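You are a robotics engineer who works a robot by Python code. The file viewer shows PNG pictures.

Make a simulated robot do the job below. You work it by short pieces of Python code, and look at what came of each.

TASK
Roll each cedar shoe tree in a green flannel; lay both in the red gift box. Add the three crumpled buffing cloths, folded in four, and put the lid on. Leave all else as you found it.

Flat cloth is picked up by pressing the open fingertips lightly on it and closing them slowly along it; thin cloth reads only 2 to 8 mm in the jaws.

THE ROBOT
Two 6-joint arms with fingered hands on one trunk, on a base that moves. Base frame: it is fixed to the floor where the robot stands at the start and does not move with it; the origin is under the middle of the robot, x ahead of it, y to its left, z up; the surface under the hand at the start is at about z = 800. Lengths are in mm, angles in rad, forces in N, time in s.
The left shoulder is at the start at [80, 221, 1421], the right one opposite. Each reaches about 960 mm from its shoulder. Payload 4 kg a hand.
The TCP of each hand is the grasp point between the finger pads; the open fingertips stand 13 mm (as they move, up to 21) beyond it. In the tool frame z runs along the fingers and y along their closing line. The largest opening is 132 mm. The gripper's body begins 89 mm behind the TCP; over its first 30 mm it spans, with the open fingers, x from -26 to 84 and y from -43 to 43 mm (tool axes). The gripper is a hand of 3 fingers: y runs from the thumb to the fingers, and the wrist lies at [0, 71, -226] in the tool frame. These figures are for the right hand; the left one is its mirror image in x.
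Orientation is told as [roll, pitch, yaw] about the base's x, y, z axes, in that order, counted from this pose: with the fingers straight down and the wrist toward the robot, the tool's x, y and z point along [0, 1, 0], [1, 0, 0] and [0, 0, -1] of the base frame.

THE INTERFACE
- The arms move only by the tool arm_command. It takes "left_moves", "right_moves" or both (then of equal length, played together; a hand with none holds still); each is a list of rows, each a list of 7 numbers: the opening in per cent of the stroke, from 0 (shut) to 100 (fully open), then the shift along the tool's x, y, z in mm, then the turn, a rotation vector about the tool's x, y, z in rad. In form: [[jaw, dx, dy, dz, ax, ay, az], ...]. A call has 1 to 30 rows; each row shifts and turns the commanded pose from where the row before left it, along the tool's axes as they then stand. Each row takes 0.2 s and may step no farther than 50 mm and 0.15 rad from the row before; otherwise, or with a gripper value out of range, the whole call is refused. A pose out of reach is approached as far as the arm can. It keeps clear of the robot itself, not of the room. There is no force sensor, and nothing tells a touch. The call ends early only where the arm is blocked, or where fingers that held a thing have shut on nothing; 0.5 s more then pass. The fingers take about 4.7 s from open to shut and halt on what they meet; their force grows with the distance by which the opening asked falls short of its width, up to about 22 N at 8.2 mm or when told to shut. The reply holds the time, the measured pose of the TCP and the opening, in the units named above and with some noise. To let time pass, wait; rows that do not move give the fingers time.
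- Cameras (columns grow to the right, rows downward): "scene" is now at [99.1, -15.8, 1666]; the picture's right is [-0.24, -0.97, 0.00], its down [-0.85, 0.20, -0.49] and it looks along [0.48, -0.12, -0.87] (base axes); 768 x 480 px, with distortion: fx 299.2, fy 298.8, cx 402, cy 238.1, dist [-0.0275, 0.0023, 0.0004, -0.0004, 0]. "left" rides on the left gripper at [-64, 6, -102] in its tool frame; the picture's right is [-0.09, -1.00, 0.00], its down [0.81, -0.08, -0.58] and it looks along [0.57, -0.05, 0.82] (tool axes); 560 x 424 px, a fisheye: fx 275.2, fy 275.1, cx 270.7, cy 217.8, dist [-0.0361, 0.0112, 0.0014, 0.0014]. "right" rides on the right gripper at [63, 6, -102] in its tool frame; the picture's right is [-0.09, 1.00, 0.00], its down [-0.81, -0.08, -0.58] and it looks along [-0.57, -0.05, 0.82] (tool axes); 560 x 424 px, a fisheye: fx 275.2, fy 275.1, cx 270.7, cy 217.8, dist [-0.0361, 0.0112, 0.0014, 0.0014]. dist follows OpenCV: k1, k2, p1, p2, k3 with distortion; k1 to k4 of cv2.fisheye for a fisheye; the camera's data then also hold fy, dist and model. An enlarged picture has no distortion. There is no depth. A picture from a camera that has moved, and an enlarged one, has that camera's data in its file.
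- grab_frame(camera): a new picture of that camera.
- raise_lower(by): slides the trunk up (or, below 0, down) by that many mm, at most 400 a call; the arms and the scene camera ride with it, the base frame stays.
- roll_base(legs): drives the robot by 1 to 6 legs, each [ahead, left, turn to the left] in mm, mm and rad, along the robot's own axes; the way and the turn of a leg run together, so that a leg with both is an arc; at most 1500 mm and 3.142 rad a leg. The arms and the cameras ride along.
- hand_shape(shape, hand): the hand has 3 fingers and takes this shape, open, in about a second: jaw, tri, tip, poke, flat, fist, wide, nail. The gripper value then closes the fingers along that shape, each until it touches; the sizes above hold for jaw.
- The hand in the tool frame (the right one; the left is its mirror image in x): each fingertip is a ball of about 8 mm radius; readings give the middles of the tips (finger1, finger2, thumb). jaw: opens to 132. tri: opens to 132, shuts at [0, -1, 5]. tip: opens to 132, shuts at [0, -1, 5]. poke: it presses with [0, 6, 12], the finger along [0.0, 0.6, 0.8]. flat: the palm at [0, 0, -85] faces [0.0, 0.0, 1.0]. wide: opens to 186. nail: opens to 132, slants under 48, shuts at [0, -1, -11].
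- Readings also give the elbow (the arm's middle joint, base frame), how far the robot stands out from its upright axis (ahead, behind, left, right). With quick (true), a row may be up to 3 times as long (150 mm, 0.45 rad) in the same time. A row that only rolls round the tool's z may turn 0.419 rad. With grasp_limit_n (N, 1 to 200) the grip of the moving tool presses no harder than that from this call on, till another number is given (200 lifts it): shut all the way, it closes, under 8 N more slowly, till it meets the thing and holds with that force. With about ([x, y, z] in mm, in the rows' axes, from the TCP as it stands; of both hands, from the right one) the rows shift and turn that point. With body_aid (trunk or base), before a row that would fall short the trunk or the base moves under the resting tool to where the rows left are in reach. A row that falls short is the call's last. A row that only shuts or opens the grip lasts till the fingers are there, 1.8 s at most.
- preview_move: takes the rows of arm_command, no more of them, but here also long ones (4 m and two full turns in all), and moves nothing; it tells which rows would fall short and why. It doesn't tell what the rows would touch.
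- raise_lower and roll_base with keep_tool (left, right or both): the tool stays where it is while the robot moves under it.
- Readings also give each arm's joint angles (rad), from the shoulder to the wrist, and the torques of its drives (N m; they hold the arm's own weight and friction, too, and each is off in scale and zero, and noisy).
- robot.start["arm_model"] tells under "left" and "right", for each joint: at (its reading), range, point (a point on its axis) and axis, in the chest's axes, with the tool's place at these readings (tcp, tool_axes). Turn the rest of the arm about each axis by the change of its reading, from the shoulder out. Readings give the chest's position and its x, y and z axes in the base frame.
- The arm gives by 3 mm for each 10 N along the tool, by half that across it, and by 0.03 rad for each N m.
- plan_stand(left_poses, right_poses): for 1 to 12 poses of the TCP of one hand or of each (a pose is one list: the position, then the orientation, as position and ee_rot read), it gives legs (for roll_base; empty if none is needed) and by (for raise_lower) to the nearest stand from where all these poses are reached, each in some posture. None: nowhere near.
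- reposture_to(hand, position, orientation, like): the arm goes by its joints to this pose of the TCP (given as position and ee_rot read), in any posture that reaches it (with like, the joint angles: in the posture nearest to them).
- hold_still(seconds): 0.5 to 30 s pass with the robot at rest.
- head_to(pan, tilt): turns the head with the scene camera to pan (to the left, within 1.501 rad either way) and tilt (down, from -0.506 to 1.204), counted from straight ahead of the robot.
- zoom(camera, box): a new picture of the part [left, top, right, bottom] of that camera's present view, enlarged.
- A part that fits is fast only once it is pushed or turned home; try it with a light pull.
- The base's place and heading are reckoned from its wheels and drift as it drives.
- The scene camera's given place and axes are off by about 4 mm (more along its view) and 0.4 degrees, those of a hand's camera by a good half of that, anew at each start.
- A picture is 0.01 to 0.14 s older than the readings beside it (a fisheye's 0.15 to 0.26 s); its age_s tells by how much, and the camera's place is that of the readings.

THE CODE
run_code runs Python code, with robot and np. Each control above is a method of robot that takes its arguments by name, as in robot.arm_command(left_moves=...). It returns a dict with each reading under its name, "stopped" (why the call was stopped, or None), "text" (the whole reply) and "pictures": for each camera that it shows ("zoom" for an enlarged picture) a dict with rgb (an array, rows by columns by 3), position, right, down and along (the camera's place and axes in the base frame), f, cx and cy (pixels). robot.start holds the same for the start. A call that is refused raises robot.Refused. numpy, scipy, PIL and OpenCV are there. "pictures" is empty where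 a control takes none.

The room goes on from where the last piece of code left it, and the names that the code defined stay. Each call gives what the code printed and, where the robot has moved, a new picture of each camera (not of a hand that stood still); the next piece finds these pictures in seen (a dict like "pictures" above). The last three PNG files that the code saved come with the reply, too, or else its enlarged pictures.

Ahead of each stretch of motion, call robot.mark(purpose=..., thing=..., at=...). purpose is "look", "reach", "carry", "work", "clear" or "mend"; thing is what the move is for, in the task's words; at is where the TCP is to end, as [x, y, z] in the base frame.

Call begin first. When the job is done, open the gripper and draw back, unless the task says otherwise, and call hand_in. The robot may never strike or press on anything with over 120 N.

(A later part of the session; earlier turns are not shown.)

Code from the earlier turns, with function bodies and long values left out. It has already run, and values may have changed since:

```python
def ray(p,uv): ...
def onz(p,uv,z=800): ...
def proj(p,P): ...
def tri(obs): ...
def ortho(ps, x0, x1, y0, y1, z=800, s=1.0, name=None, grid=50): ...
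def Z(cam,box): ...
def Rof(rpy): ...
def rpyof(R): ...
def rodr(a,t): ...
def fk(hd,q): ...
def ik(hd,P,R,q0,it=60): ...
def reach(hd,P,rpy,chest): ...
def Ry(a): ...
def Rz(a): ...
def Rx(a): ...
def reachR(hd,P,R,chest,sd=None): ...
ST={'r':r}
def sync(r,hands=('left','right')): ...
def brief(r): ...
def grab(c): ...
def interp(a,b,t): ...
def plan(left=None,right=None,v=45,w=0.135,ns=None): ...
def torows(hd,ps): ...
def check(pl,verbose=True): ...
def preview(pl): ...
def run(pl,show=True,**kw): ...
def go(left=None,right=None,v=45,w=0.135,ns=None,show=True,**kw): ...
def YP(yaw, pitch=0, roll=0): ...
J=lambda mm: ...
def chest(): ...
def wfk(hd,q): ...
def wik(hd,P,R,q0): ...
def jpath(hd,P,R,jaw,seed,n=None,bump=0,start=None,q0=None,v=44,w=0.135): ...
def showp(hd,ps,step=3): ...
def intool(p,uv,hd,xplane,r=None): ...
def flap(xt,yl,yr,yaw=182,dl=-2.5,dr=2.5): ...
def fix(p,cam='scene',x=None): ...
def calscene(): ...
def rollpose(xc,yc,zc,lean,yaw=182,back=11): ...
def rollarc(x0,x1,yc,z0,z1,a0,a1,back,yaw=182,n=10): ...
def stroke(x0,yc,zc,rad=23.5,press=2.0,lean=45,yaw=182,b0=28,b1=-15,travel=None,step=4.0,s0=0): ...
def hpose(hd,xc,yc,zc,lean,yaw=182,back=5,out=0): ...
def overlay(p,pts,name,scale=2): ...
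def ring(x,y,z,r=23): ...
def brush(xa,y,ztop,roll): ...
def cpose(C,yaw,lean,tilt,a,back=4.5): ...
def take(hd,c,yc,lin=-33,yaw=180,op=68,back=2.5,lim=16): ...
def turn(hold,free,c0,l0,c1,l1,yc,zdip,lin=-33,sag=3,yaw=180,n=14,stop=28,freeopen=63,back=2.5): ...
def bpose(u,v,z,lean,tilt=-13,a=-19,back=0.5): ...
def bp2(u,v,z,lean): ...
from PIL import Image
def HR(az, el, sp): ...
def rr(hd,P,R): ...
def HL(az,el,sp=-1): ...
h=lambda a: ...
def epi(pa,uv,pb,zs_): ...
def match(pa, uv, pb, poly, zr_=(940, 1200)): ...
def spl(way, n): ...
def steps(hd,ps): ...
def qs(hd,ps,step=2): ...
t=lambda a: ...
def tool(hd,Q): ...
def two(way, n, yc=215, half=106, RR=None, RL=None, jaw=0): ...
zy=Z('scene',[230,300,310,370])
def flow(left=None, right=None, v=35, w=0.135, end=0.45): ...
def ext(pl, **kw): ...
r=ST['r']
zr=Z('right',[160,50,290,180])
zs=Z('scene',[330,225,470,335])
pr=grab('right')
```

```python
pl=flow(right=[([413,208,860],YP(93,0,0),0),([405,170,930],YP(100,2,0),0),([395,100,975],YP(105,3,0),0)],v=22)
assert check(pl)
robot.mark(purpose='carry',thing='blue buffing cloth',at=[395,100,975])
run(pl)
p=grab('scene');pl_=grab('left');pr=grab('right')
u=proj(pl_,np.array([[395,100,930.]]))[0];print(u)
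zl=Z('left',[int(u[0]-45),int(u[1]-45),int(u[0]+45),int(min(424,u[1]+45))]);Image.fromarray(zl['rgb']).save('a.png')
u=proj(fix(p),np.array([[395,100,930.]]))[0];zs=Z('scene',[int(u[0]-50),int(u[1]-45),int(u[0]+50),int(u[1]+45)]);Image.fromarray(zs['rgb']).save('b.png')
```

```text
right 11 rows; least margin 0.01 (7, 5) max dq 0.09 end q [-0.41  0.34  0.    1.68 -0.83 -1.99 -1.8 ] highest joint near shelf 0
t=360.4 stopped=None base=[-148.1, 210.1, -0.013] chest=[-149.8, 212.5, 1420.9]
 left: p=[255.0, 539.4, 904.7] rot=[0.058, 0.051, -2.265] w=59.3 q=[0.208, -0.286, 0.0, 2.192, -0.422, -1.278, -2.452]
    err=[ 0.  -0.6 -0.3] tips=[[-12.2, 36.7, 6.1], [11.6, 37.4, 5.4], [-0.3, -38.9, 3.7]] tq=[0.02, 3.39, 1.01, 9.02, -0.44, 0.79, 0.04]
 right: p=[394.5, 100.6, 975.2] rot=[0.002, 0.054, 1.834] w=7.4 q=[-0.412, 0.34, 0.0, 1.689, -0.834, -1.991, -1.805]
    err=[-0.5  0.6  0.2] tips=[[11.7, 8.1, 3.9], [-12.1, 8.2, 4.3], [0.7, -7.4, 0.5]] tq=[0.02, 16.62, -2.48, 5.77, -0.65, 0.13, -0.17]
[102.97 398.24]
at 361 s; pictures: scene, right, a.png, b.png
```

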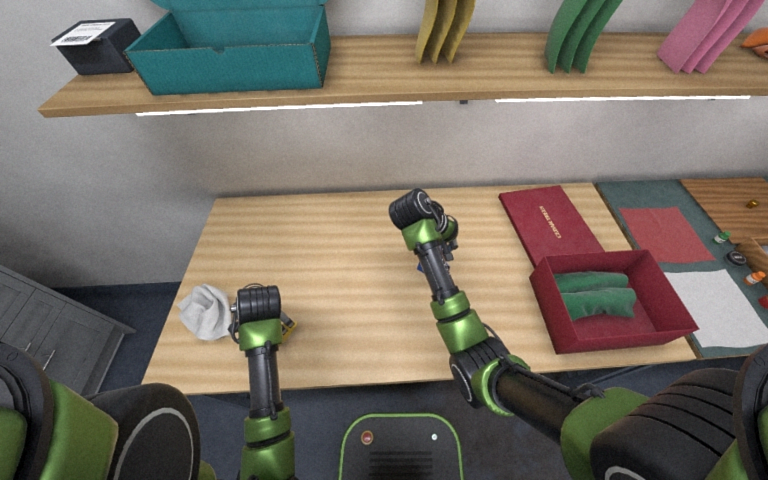

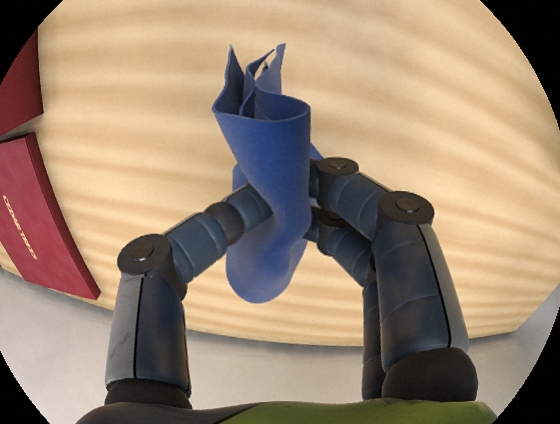

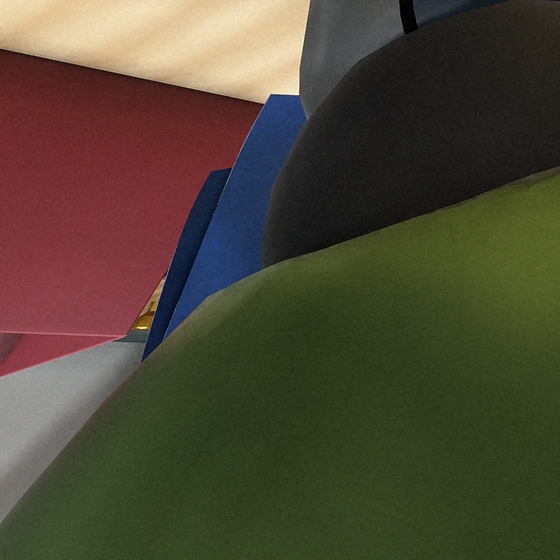

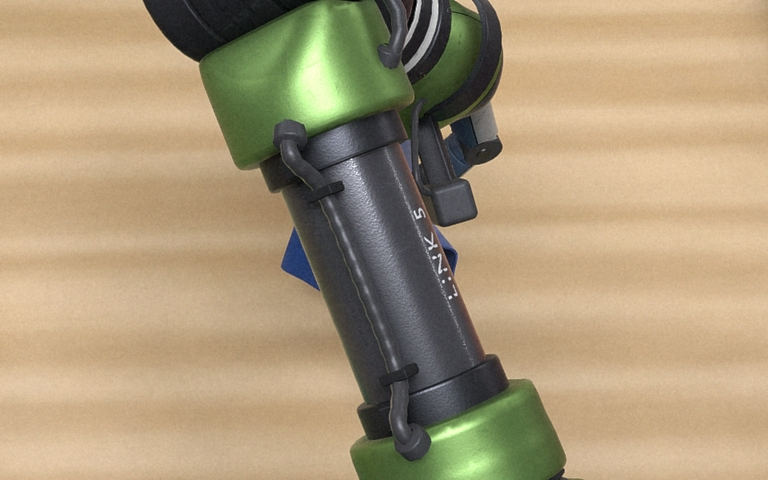

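```python
zr=Z('right',[195,30,335,170]);Image.fromarray(zr['rgb']).resize((840,840),Image.LANCZOS).save('a.png')
zb=Z('scene',[515,235,710,365]);Image.fromarray(zb['rgb']).resize((1536,960),Image.LANCZOS).save('b.png')
```

```text
at 361 s; pictures: a.png, b.png
```

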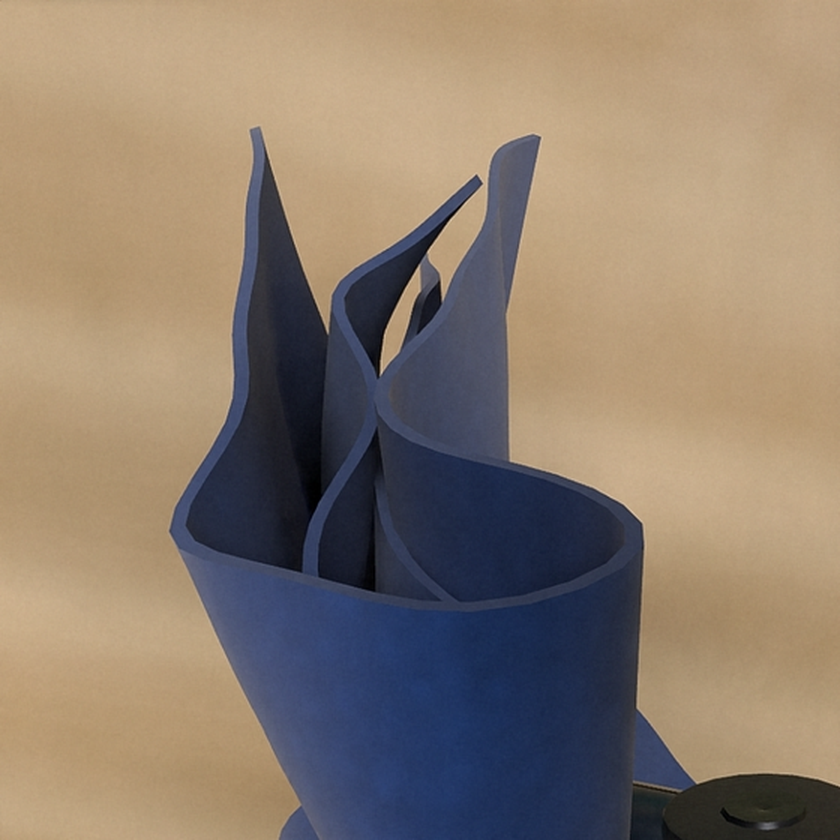

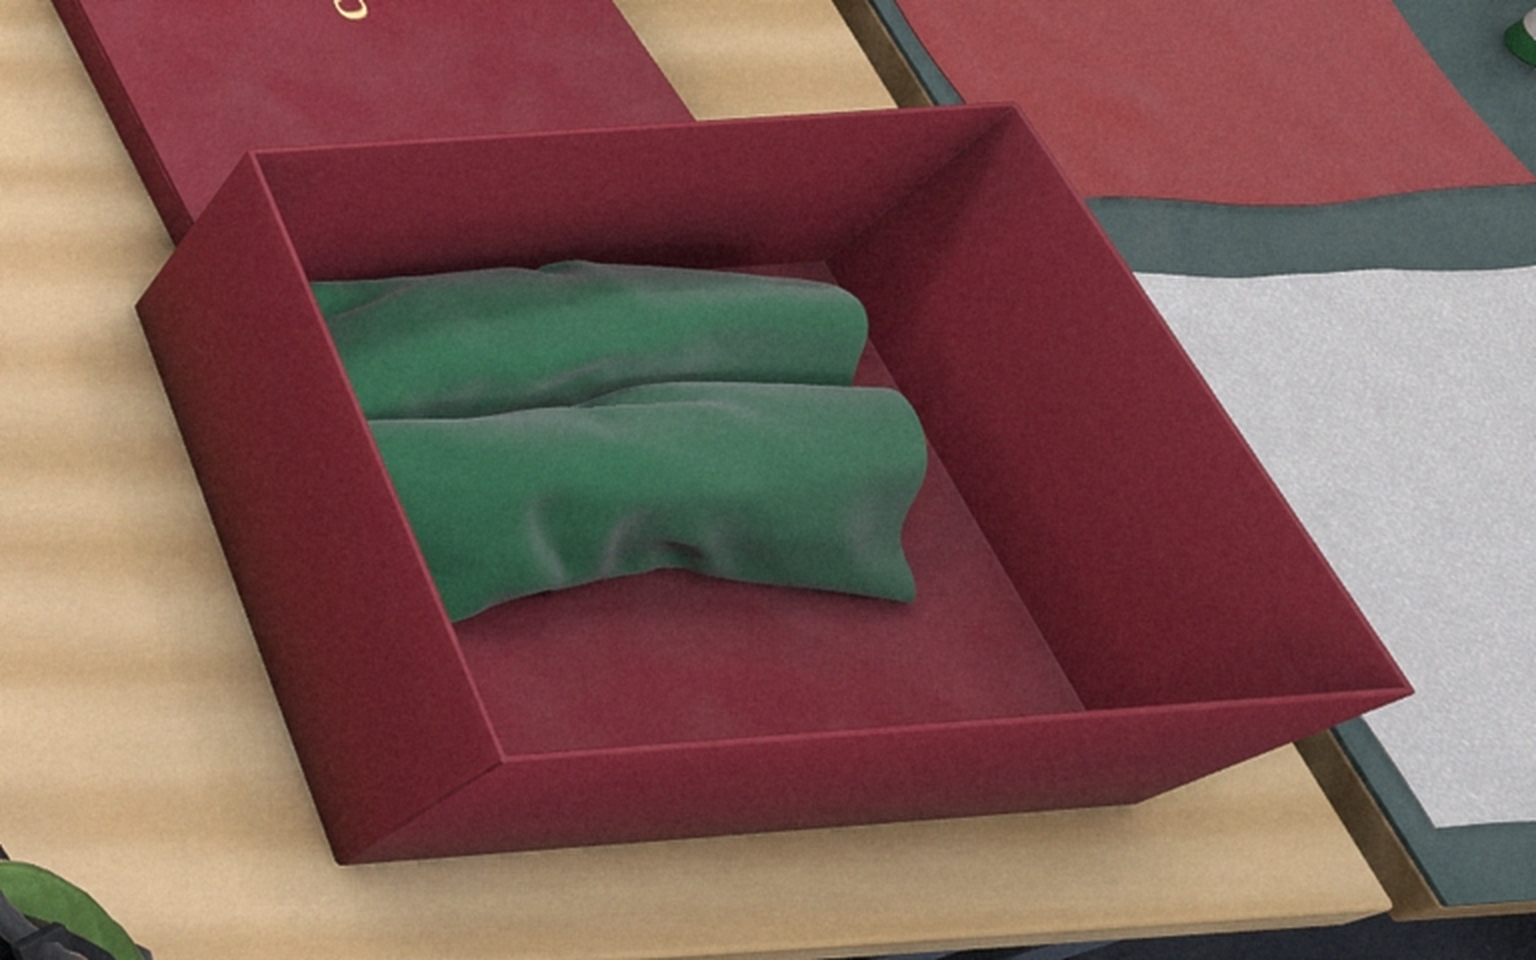

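```python
zbf=fix(zb)
for s in ((250,152),(1017,103),(1413,691),(502,762)): print(onz(zbf,h(s),933).round(1))
for s in ((136,305),(338,864),(1135,803)): print(onz(zbf,h(s),800).round(1))
for s,z in (((912,600),806),((905,395),845),((850,290),845),((455,622),806),((680,568),806)): print(s,onz(zbf,h(s),z).round(1))
ortho([zbf],150,470,-580,-180,z=850,s=2.5,name='a.png',grid=20)
for P,R in (([350,-150,1010],YP(93,0,0)),([350,-230,975],YP(93,-15,0)),([355,-300,918],YP(93,-28,0)),([357,-352,880],YP(93,-35,0))):
    print(P,R[:,2].round(2),[(np.round(q,2).tolist(),round(m,2)) for q,m in rr('right',P,R)])
```

```text
[ 417.  -221.9  933. ]
[ 436.  -550.2  933. ]
[ 188.5 -563.6  933. ]
[ 169.4 -234.9  933. ]
[ 417.6 -221.6  800. ]
[ 169.5 -235.2  800. ]
[ 187.5 -562.5  800. ]
(912, 600) [ 270.1 -508.2  806. ]
(905, 395) [ 345.5 -516.3  845. ]
(850, 290) [ 396.1 -516.2  845. ]
(455, 622) [ 263.8 -312.4  806. ]
(680, 568) [ 285.6 -416.3  806. ]
[350, -150, 1010] [ 0.  0. -1.] [([0.16, 0.24, 0.0, 1.95, -0.73, -1.91, -2.14], np.float64(0.09))]
[350, -230, 975] [-0.01  0.26 -0.97] [([0.45, 0.33, 0.0, 1.75, -0.39, -1.83, -2.23], np.float64(0.17))]
[355, -300, 918] [-0.02  0.47 -0.88] [([0.65, 0.47, 0.0, 1.34, -0.16, -1.67, -2.31], np.float64(0.33))]
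[357, -352, 880] [-0.03  0.57 -0.82] [([0.75, 0.66, 0.0, 0.9, -0.06, -1.49, -2.38], np.float64(0.51))]
at 361 s; pictures: a.png
```

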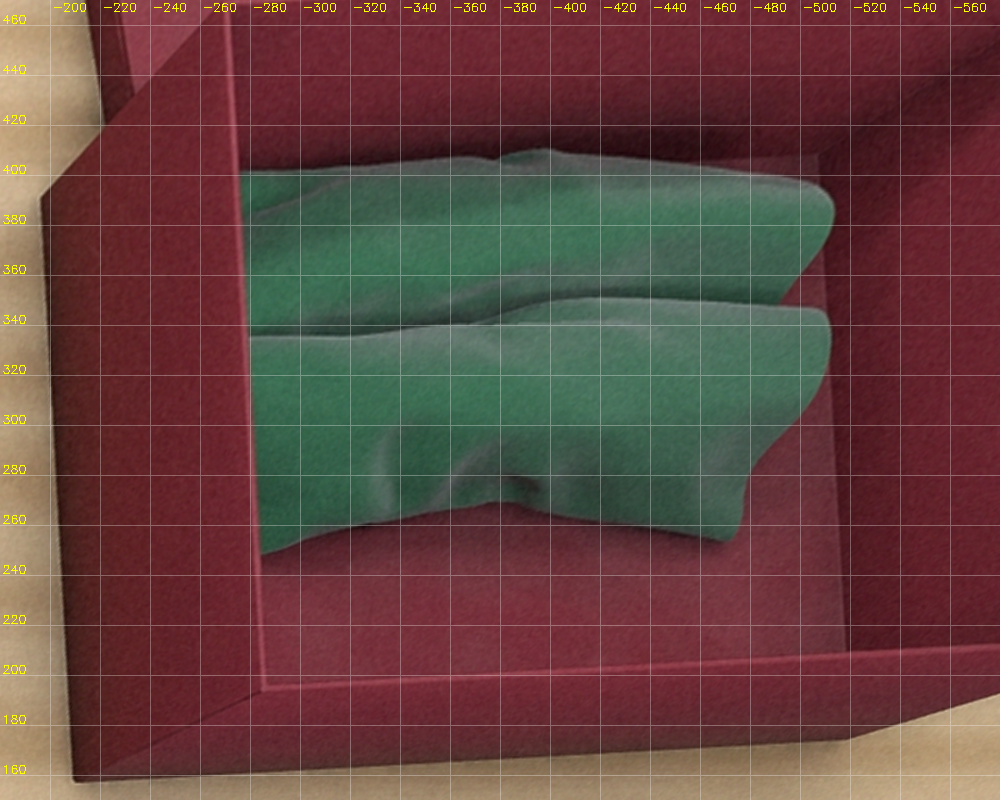

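```python
pl=flow(right=[([368,-50,1005],YP(101,-2,0),0),([348,-180,988],YP(96,-10,0),0),([346,-246,960],YP(93,-18,0),0),([348,-303,914],YP(93,-28,0),0),([351,-358,884],YP(93,-35,0),0)],v=28)
print([(p_[0].round().tolist()) for p_ in pl['right']]);assert check(pl)
robot.mark(purpose='carry',thing='blue buffing cloth',at=[351,-358,884])
run(pl)
zb=Z('scene',[515,235,710,365]);Image.fromarray(zb['rgb']).save('b.png')
```

```text
[[392.0, 85.0, 979.0], [388.0, 61.0, 986.0], [383.0, 35.0, 992.0], [378.0, 8.0, 998.0], [373.0, -19.0, 1002.0], [369.0, -46.0, 1005.0], [364.0, -73.0, 1005.0], [359.0, -101.0, 1003.0], [355.0, -128.0, 999.0], [351.0, -154.0, 994.0], [348.0, -181.0, 988.0], [346.0, -207.0, 980.0], [346.0, -233.0, 969.0], [346.0, -255.0, 953.0], [347.0, -277.0, 935.0], [348.0, -298.0, 918.0], [349.0, -321.0, 902.0], [350.0, -344.0, 891.0], [351.0, -358.0, 884.0]]
right 19 rows; least margin 0.02 (1, 5) max dq 0.18 end q [ 0.76  0.66  0.    0.91 -0.06 -1.5  -2.4 ] highest joint near shelf 0
t=366.3 stopped=None base=[-148.1, 210.1, -0.013] chest=[-149.8, 210.4, 1420.9]
 left: p=[254.9, 538.1, 905.2] rot=[0.056, 0.052, -2.265] w=59.3 q=[0.208, -0.286, 0.0, 2.192, -0.422, -1.278, -2.454]
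    err=[-0.1 -1.9  0.2] tips=[[-12.2, 36.7, 6.1], [11.6, 37.4, 5.4], [-0.3, -38.9, 3.7]] tq=[0.31, 3.34, 0.95, 8.9, -0.4, 0.81, 0.02]
 right: p=[352.2, -357.4, 883.0] rot=[-0.004, -0.614, 1.628] w=7.0 q=[0.764, 0.648, 0.0, 0.932, -0.054, -1.513, -2.4]
    err=[ 1.2  0.6 -1. ] tips=[[12.1, 9.5, 3.9], [-12.1, 8.2, 4.3], [-0.3, -5.9, 0.4]] tq=[-0.55, 22.47, -2.21, 6.18, -0.04, 0.02, -0.11]
at 366 s; pictures: scene, right, b.png
```

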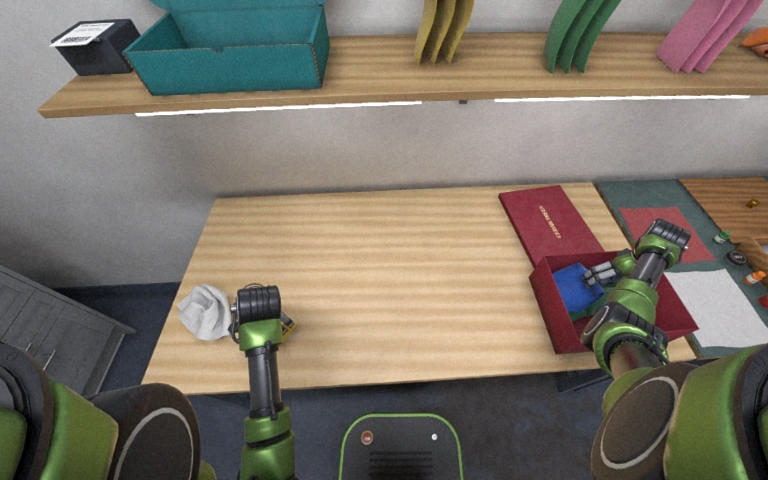

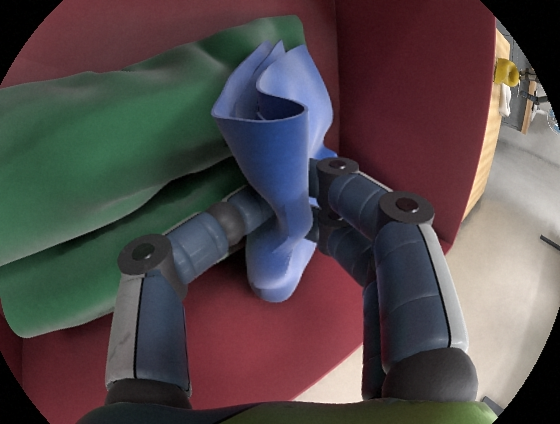

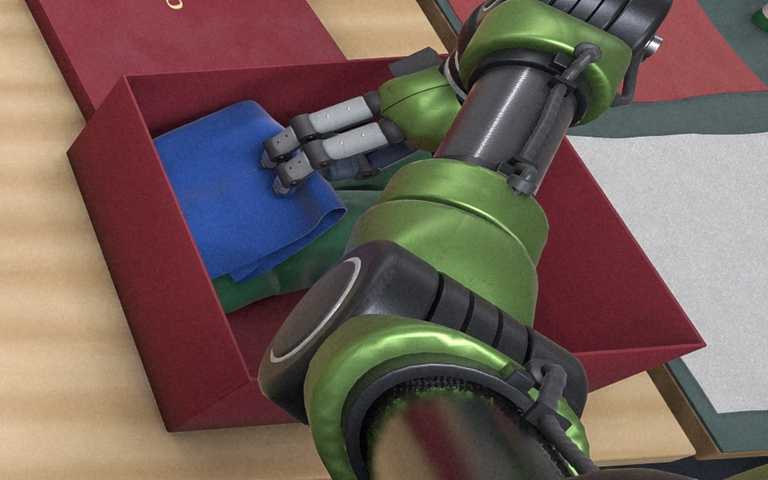

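```python
Rr=YP(85,-38,0)
go(right=[([350,-371,879],Rr,0)],ns=[3],show=False)
robot.mark(purpose='clear',thing='blue buffing cloth',at=[345,-410,975])
d=Rr[:,2];P=np.array([350,-371,879.])
pl=plan(right=[(P,Rr,J(20)),(P-22*d+[0,-6,0],Rr,J(26)),(P-48*d+[0,-12,0],Rr,J(30))],ns=[1,2,2]);assert check(pl,False);run(pl,False)
pl=flow(right=[([345,-415,975],YP(90,-22,0),J(34)),([335,-380,1030],YP(100,-8,0),J(40))]);assert check(pl);run(pl)
zb=Z('scene',[515,235,710,365]);Image.fromarray(zb['rgb']).save('b.png')
```

```text
right 6 rows; least margin 0.32 (5, 5) max dq 0.18 end q [ 0.68  0.5   0.    1.64 -0.36 -1.69 -2.56] highest joint near shelf 0
t=371.5 stopped=None base=[-148.1, 210.1, -0.015] chest=[-150.0, 211.0, 1420.9]
 left: p=[254.9, 538.4, 905.0] rot=[0.056, 0.052, -2.265] w=59.3 q=[0.206, -0.286, 0.0, 2.19, -0.424, -1.278, -2.452]
    err=[-0.1 -1.6  0. ] tips=[[-12.2, 36.7, 6.1], [11.6, 37.4, 5.4], [-0.3, -38.9, 3.7]] tq=[0.41, 3.36, 0.87, 8.84, -0.34, 0.84, 0.0]
 right: p=[335.7, -379.3, 1028.8] rot=[0.0, -0.141, 1.745] w=39.0 q=[0.681, 0.499, 0.0, 1.646, -0.353, -1.693, -2.559]
    err=[ 0.7  0.7 -1.2] tips=[[12.3, 27.7, 5.1], [-12.4, 28.1, 5.5], [0.4, -29.0, 4.6]] tq=[-0.37, 20.87, -2.22, 5.85, -0.3, 0.22, -0.17]
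at 372 s; pictures: scene, right, b.png
```

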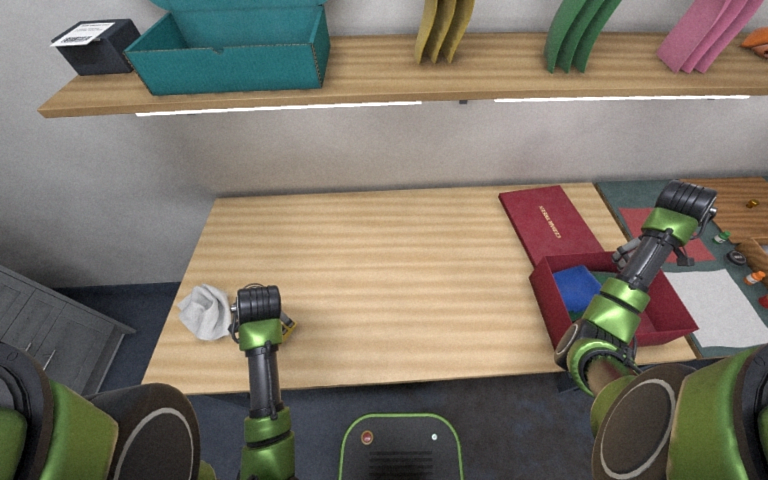

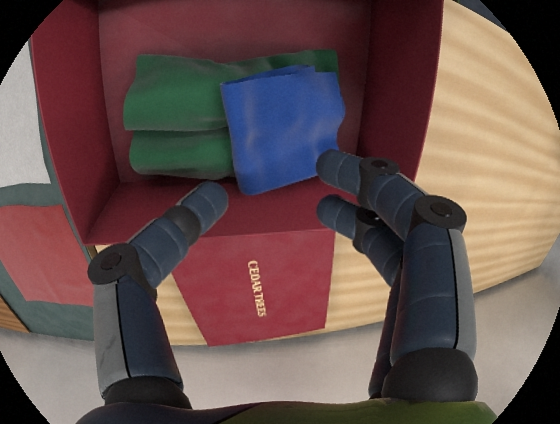

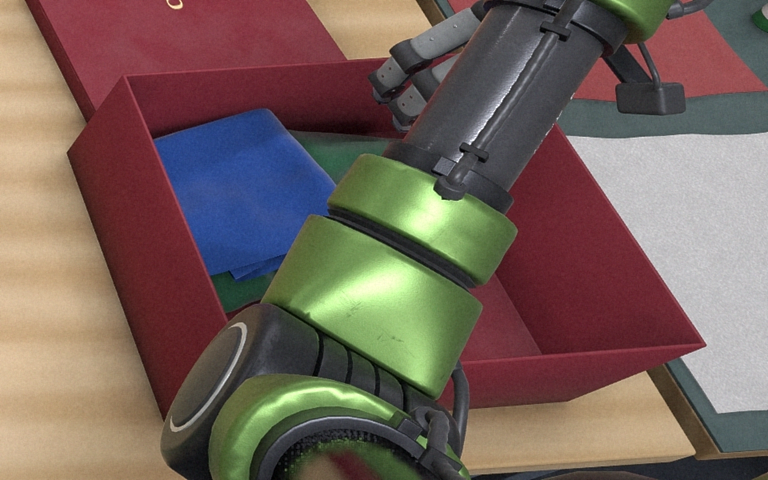

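```python
zr=Z('right',[195,35,375,215]);Image.fromarray(zr['rgb']).resize((840,840),Image.LANCZOS).save('a.png')
zl=Z('left',[220,0,440,190]);Image.fromarray(zl['rgb']).resize((1000,1000),Image.LANCZOS).save('b.png')
ortho([zl],160,330,490,700,z=808,s=4.5,name='c.png',grid=20)
zyf=fix(zy)
```

```text
at 372 s; pictures: a.png, b.png, c.png
```

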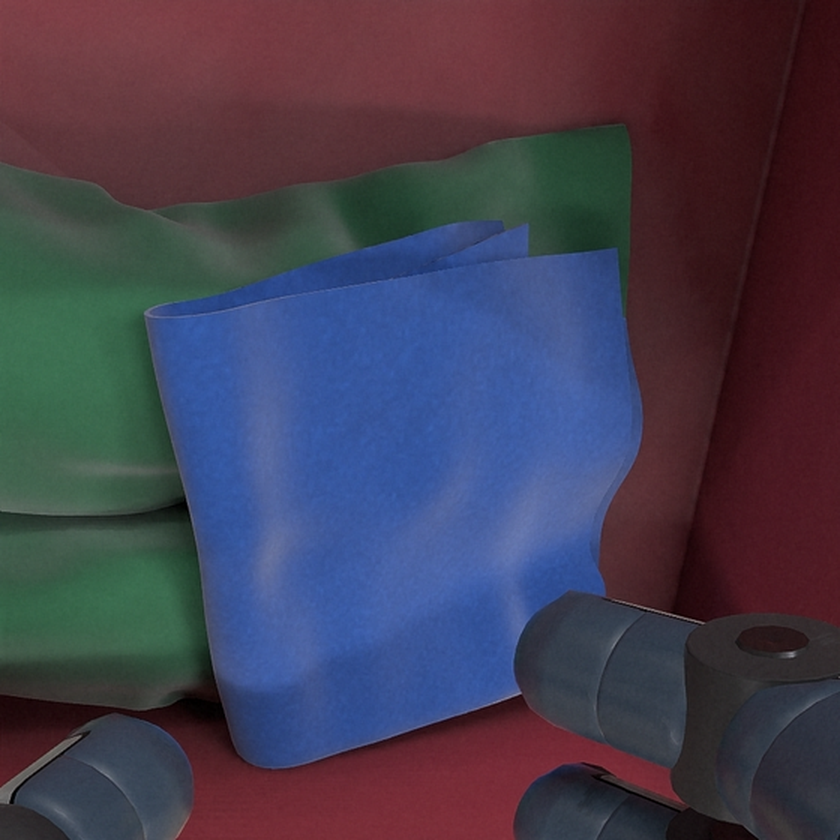

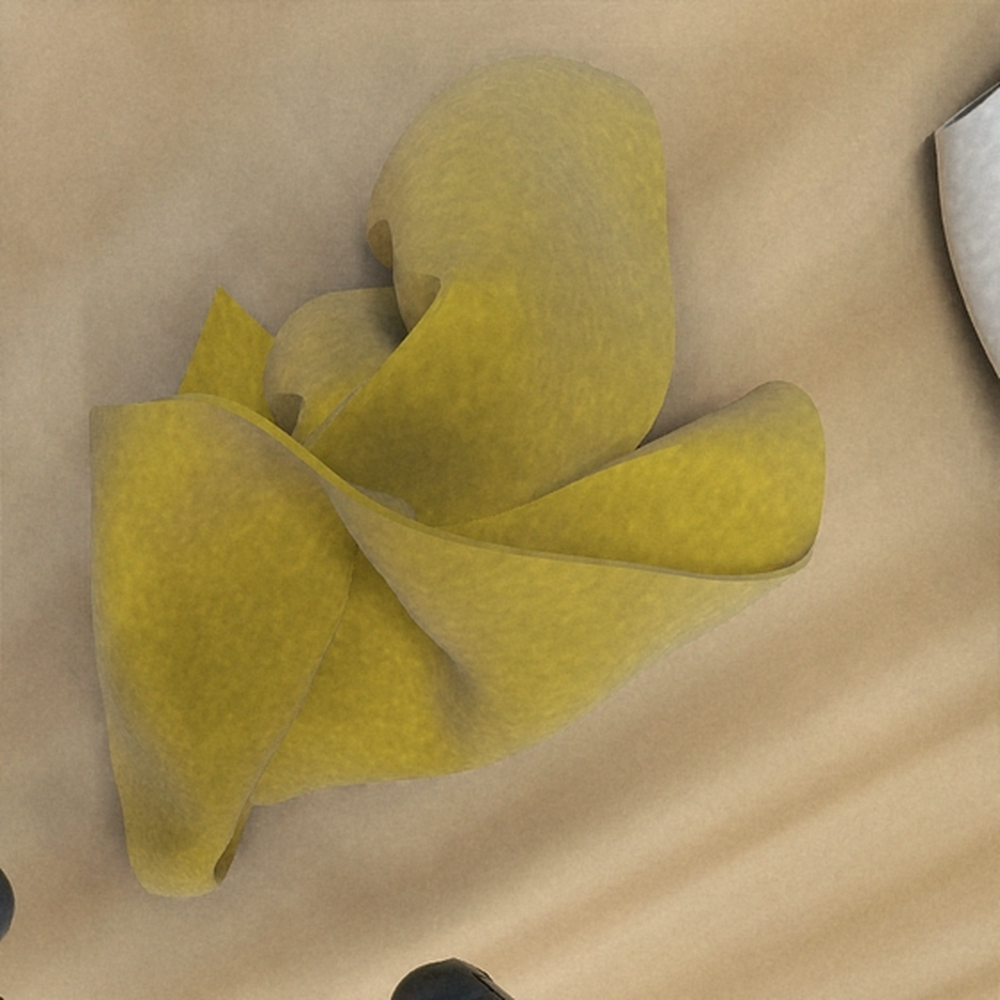

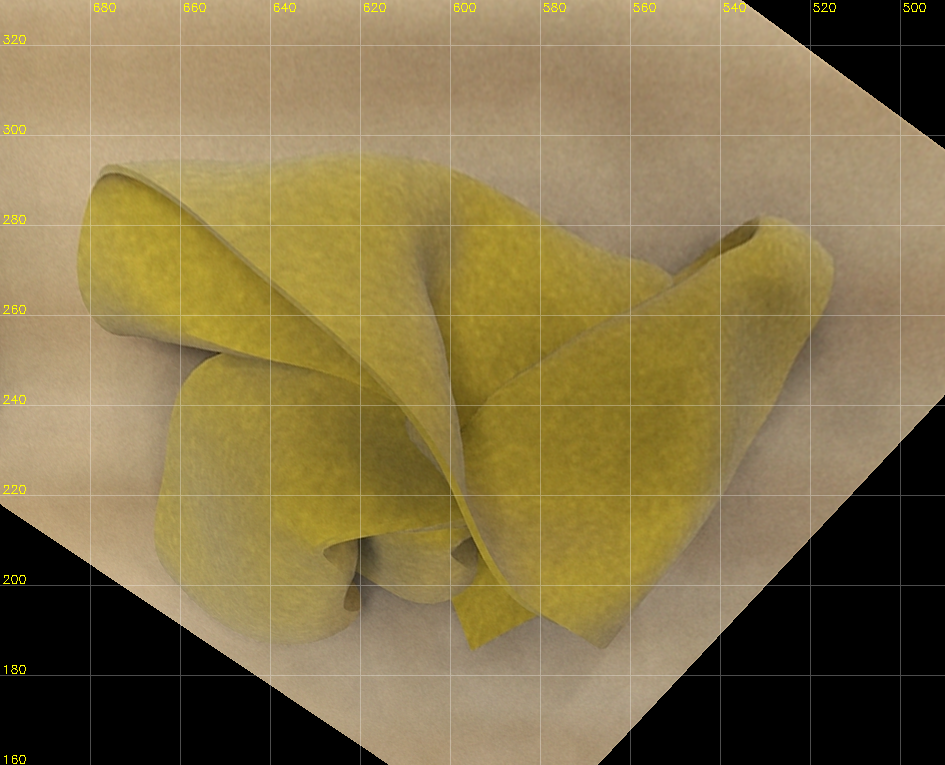

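```python
sync(ST['r'])
robot.mark(purpose='reach',thing='yellow buffing cloth',at=[259,535,816])
pl=flow(left=[([259,535,855],YP(232,1,1),J(48)),([259,535,820],YP(232,0,0),J(46))],v=25);ext(pl,left=[([259,535,816],None,None)])
assert check(pl,False);run(pl,False);print(ST['r']['left_position'])
pl_=grab('left');Image.fromarray(pl_['rgb']).resize((1120,848),Image.LANCZOS).save('l.png')
```

```text
[259.4, 536.6, 815.8]
at 374 s; pictures: scene, left, l.png
```

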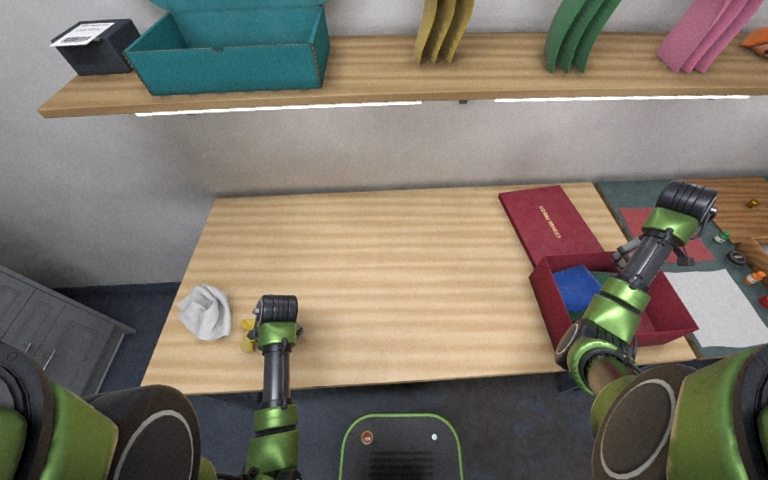

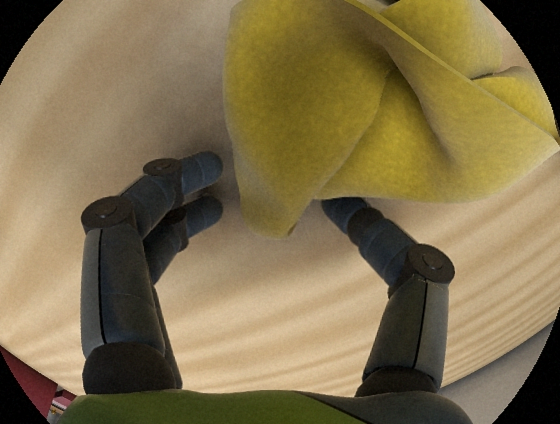

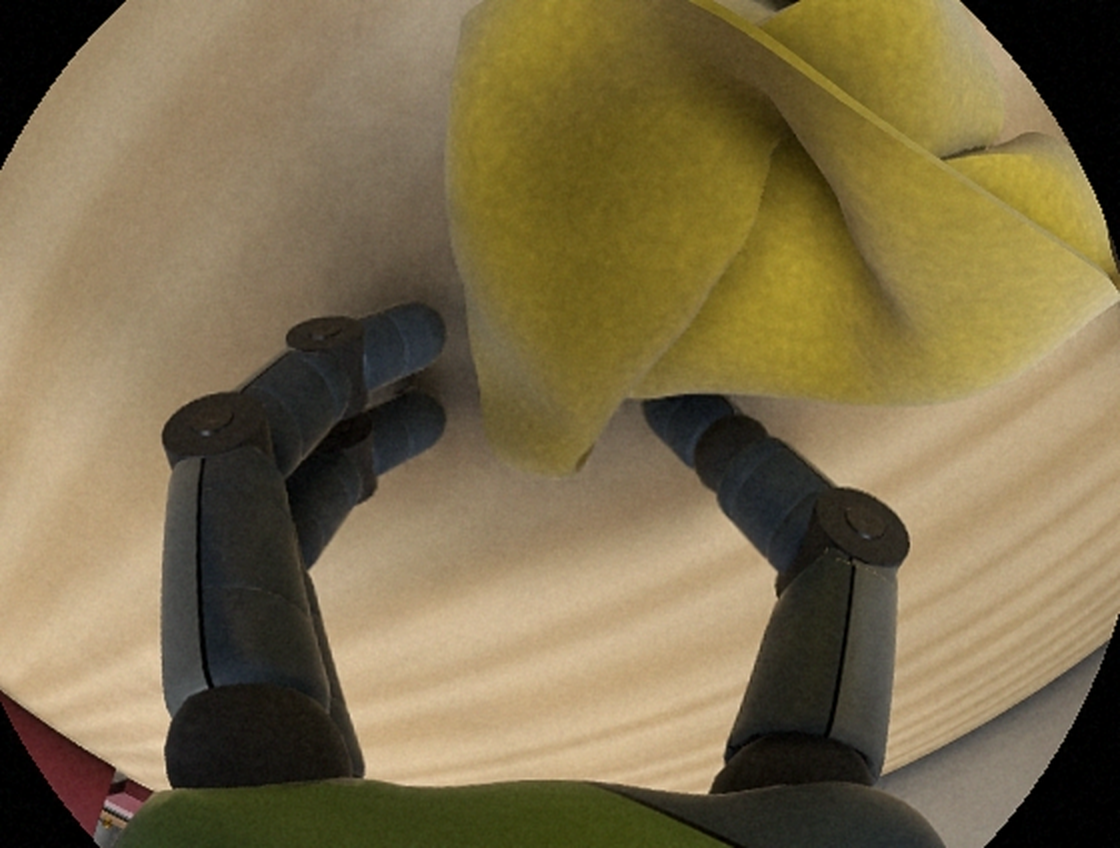

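```python
go(left=[([258,535,815.5],None,J(w)) for w in (39,32,25,18,12)]+[(None,None,0)],grasp_limit_n=18)
pl_=grab('left');Image.fromarray(pl_['rgb']).resize((1120,848),Image.LANCZOS).save('l.png')
```

```text
t=376.0 stopped=None base=[-148.1, 210.1, -0.013] chest=[-149.9, 210.7, 1420.9]
 left: p=[258.1, 536.4, 815.4] rot=[-0.003, 0.007, -2.237] w=9.8 q=[0.178, -0.255, 0.0, 1.915, -0.497, -1.147, -2.32]
    err=[ 0.1  1.4 -0.1] tips=[[-12.0, 7.3, 3.4], [11.9, 8.3, 3.0], [0.1, -5.3, -0.7]] tq=[0.56, 3.19, 1.01, 8.81, -0.39, 0.77, -0.02]
 right: p=[335.7, -379.7, 1028.6] rot=[0.002, -0.145, 1.744] w=39.0 q=[0.681, 0.501, 0.0, 1.642, -0.351, -1.695, -2.559]
    err=[ 0.  -0.4 -0.2] tips=[[12.3, 27.7, 5.1], [-12.4, 28.1, 5.5], [0.4, -29.0, 4.6]] tq=[-0.43, 20.06, -2.18, 6.38, -0.27, 0.34, -0.11]
at 376 s; pictures: scene, left, l.png
```

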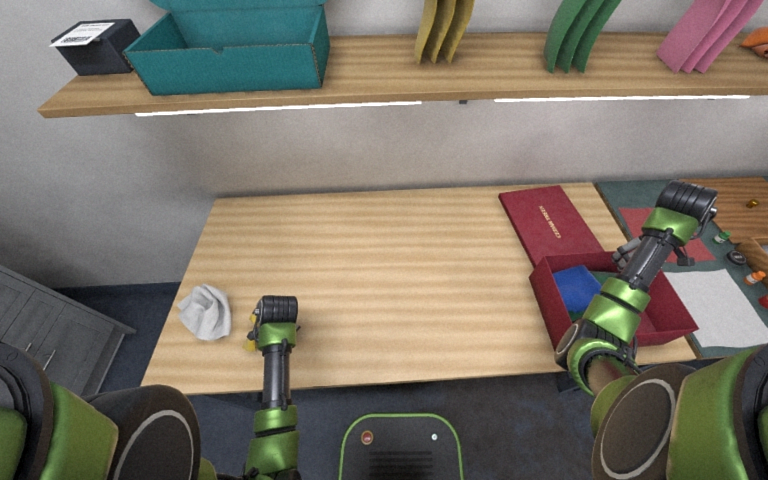

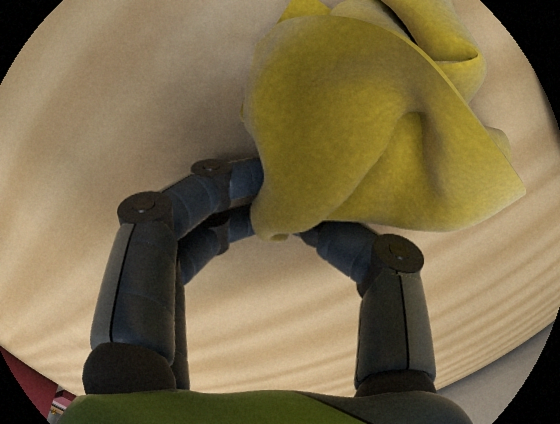

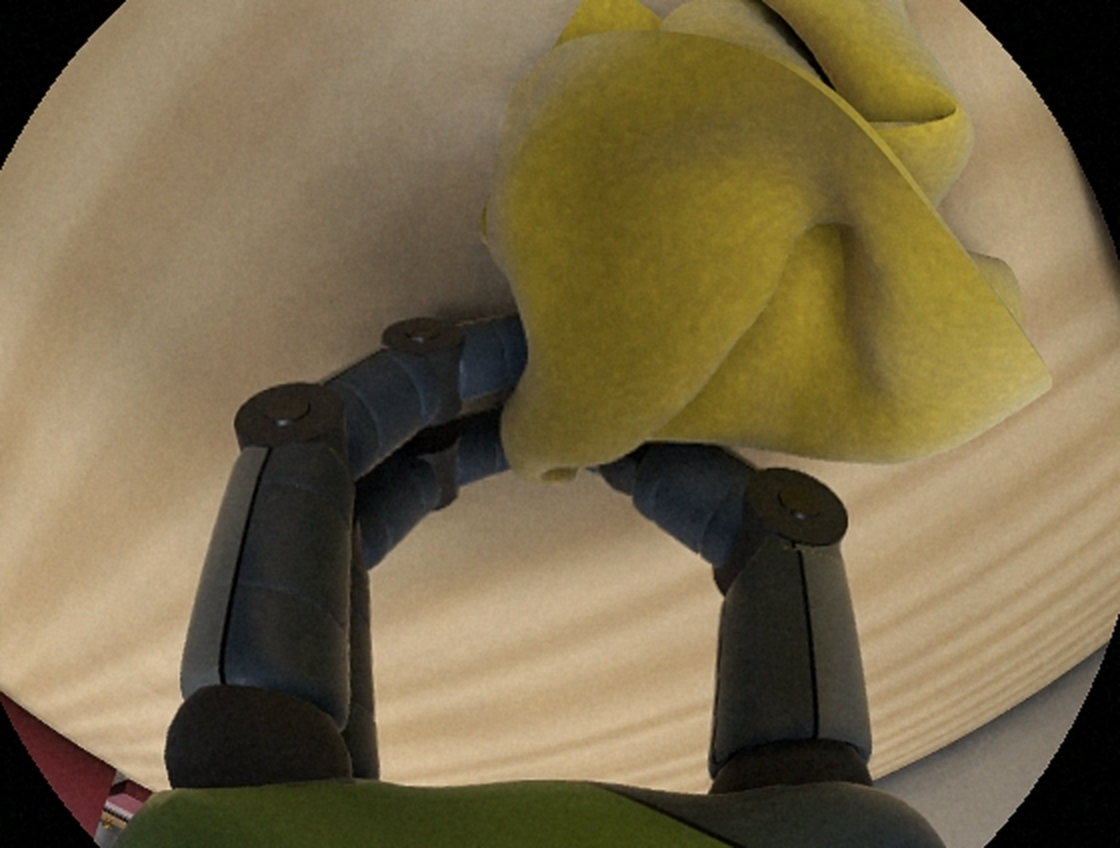

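```python
sync(ST['r'],['right'])
pl=flow(left=[([280,515,880],YP(228,3,6),0),([350,450,1000],YP(218,8,22),0),([415,350,1130],YP(209,10,42),0),([450,260,1225],YP(205,10,55),0)],
        right=[([340,-280,1040],YP(104,-4,-8),J(45)),([340,-130,1030],YP(110,0,-32),J(50)),([335,30,995],YP(116,1,-62),J(50)),([325,160,960],HR(30,-5,1),J(50))],v=33)
assert check(pl);qs('right',pl['right'],4)
robot.mark(purpose='carry',thing='yellow buffing cloth',at=[450,260,1225])
r=run(pl)
r=robot.hold_still(seconds=0.8);ST['r']=r
zs=Z('scene',[335,158,420,258]);zr=Z('right',[200,115,400,335])
Image.fromarray(zs['rgb']).resize((1536,960),Image.LANCZOS).save('a.png');Image.fromarray(zr['rgb']).resize((1120,1120),Image.LANCZOS).save('b.png')
```

```text
left 19 rows; least margin 0.23 (12, 3) max dq 0.06 end q [-0.11  0.29  0.    2.27  0.17 -1.33 -2.22] highest joint near shelf 0
right 19 rows; least margin 0.21 (10, 3) max dq 0.34 end q [-0.62 -0.44  0.    1.87 -1.62 -0.79  0.08] highest joint near shelf 0
right 0 [ 337. -362. 1032.] [ 0.65  0.47  0.    1.7  -0.35 -1.7  -2.54] 0.0 wrist [ 324. -323. 1265.]
right 4 [ 341. -239. 1040.] [ 0.48  0.21  0.    2.1  -0.33 -1.68 -2.38] 0.0 wrist [ 273. -195. 1262.]
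right 8 [ 340. -118. 1028.] [ 0.29 -0.14  0.    2.34 -0.25 -1.34 -2.07] 0.0 wrist [ 196.  -96. 1214.]
right 12 [ 337.   -4. 1004.] [ 0.02 -0.44  0.    2.31 -0.43 -0.8  -1.54] 0.1 wrist [ 137.  -16. 1130.]
right 16 [329. 115. 972.] [-0.45 -0.5   0.    2.03 -1.33 -0.66 -0.32] 0.1 wrist [ 102.   72. 1023.]
right 18 [325. 160. 960.] [-0.62 -0.44  0.    1.87 -1.62 -0.79  0.08] 0.0 wrist [ 95. 109. 980.]
t=381.1 stopped=None base=[-148.1, 210.1, -0.013] chest=[-150.2, 211.7, 1420.9]
 left: p=[448.8, 261.0, 1223.8] rot=[0.956, 0.176, -2.709] w=7.0 q=[-0.108, 0.288, 0.0, 2.288, 0.166, -1.339, -2.22]
    err=[-1.2  1.  -1.2] tips=[[-11.4, 5.6, 3.5], [12.3, 6.8, 2.9], [0.1, -5.3, -0.7]] tq=[0.08, 10.37, 1.0, 6.97, 0.11, 1.18, 0.14]
 right: p=[323.1, 159.9, 958.1] rot=[-1.485, 0.005, 2.096] w=48.4 q=[-0.628, -0.449, 0.0, 1.869, -1.634, -0.792, 0.093]
    err=[-1.9 -0.1 -1.9] tips=[[11.7, 32.8, 5.4], [-12.2, 31.8, 4.5], [0.0, -33.2, 3.8]] tq=[-0.43, 2.16, -2.02, 6.92, -0.68, -0.23, 0.06]
at 382 s; pictures: scene, right, left, a.png, b.png
```

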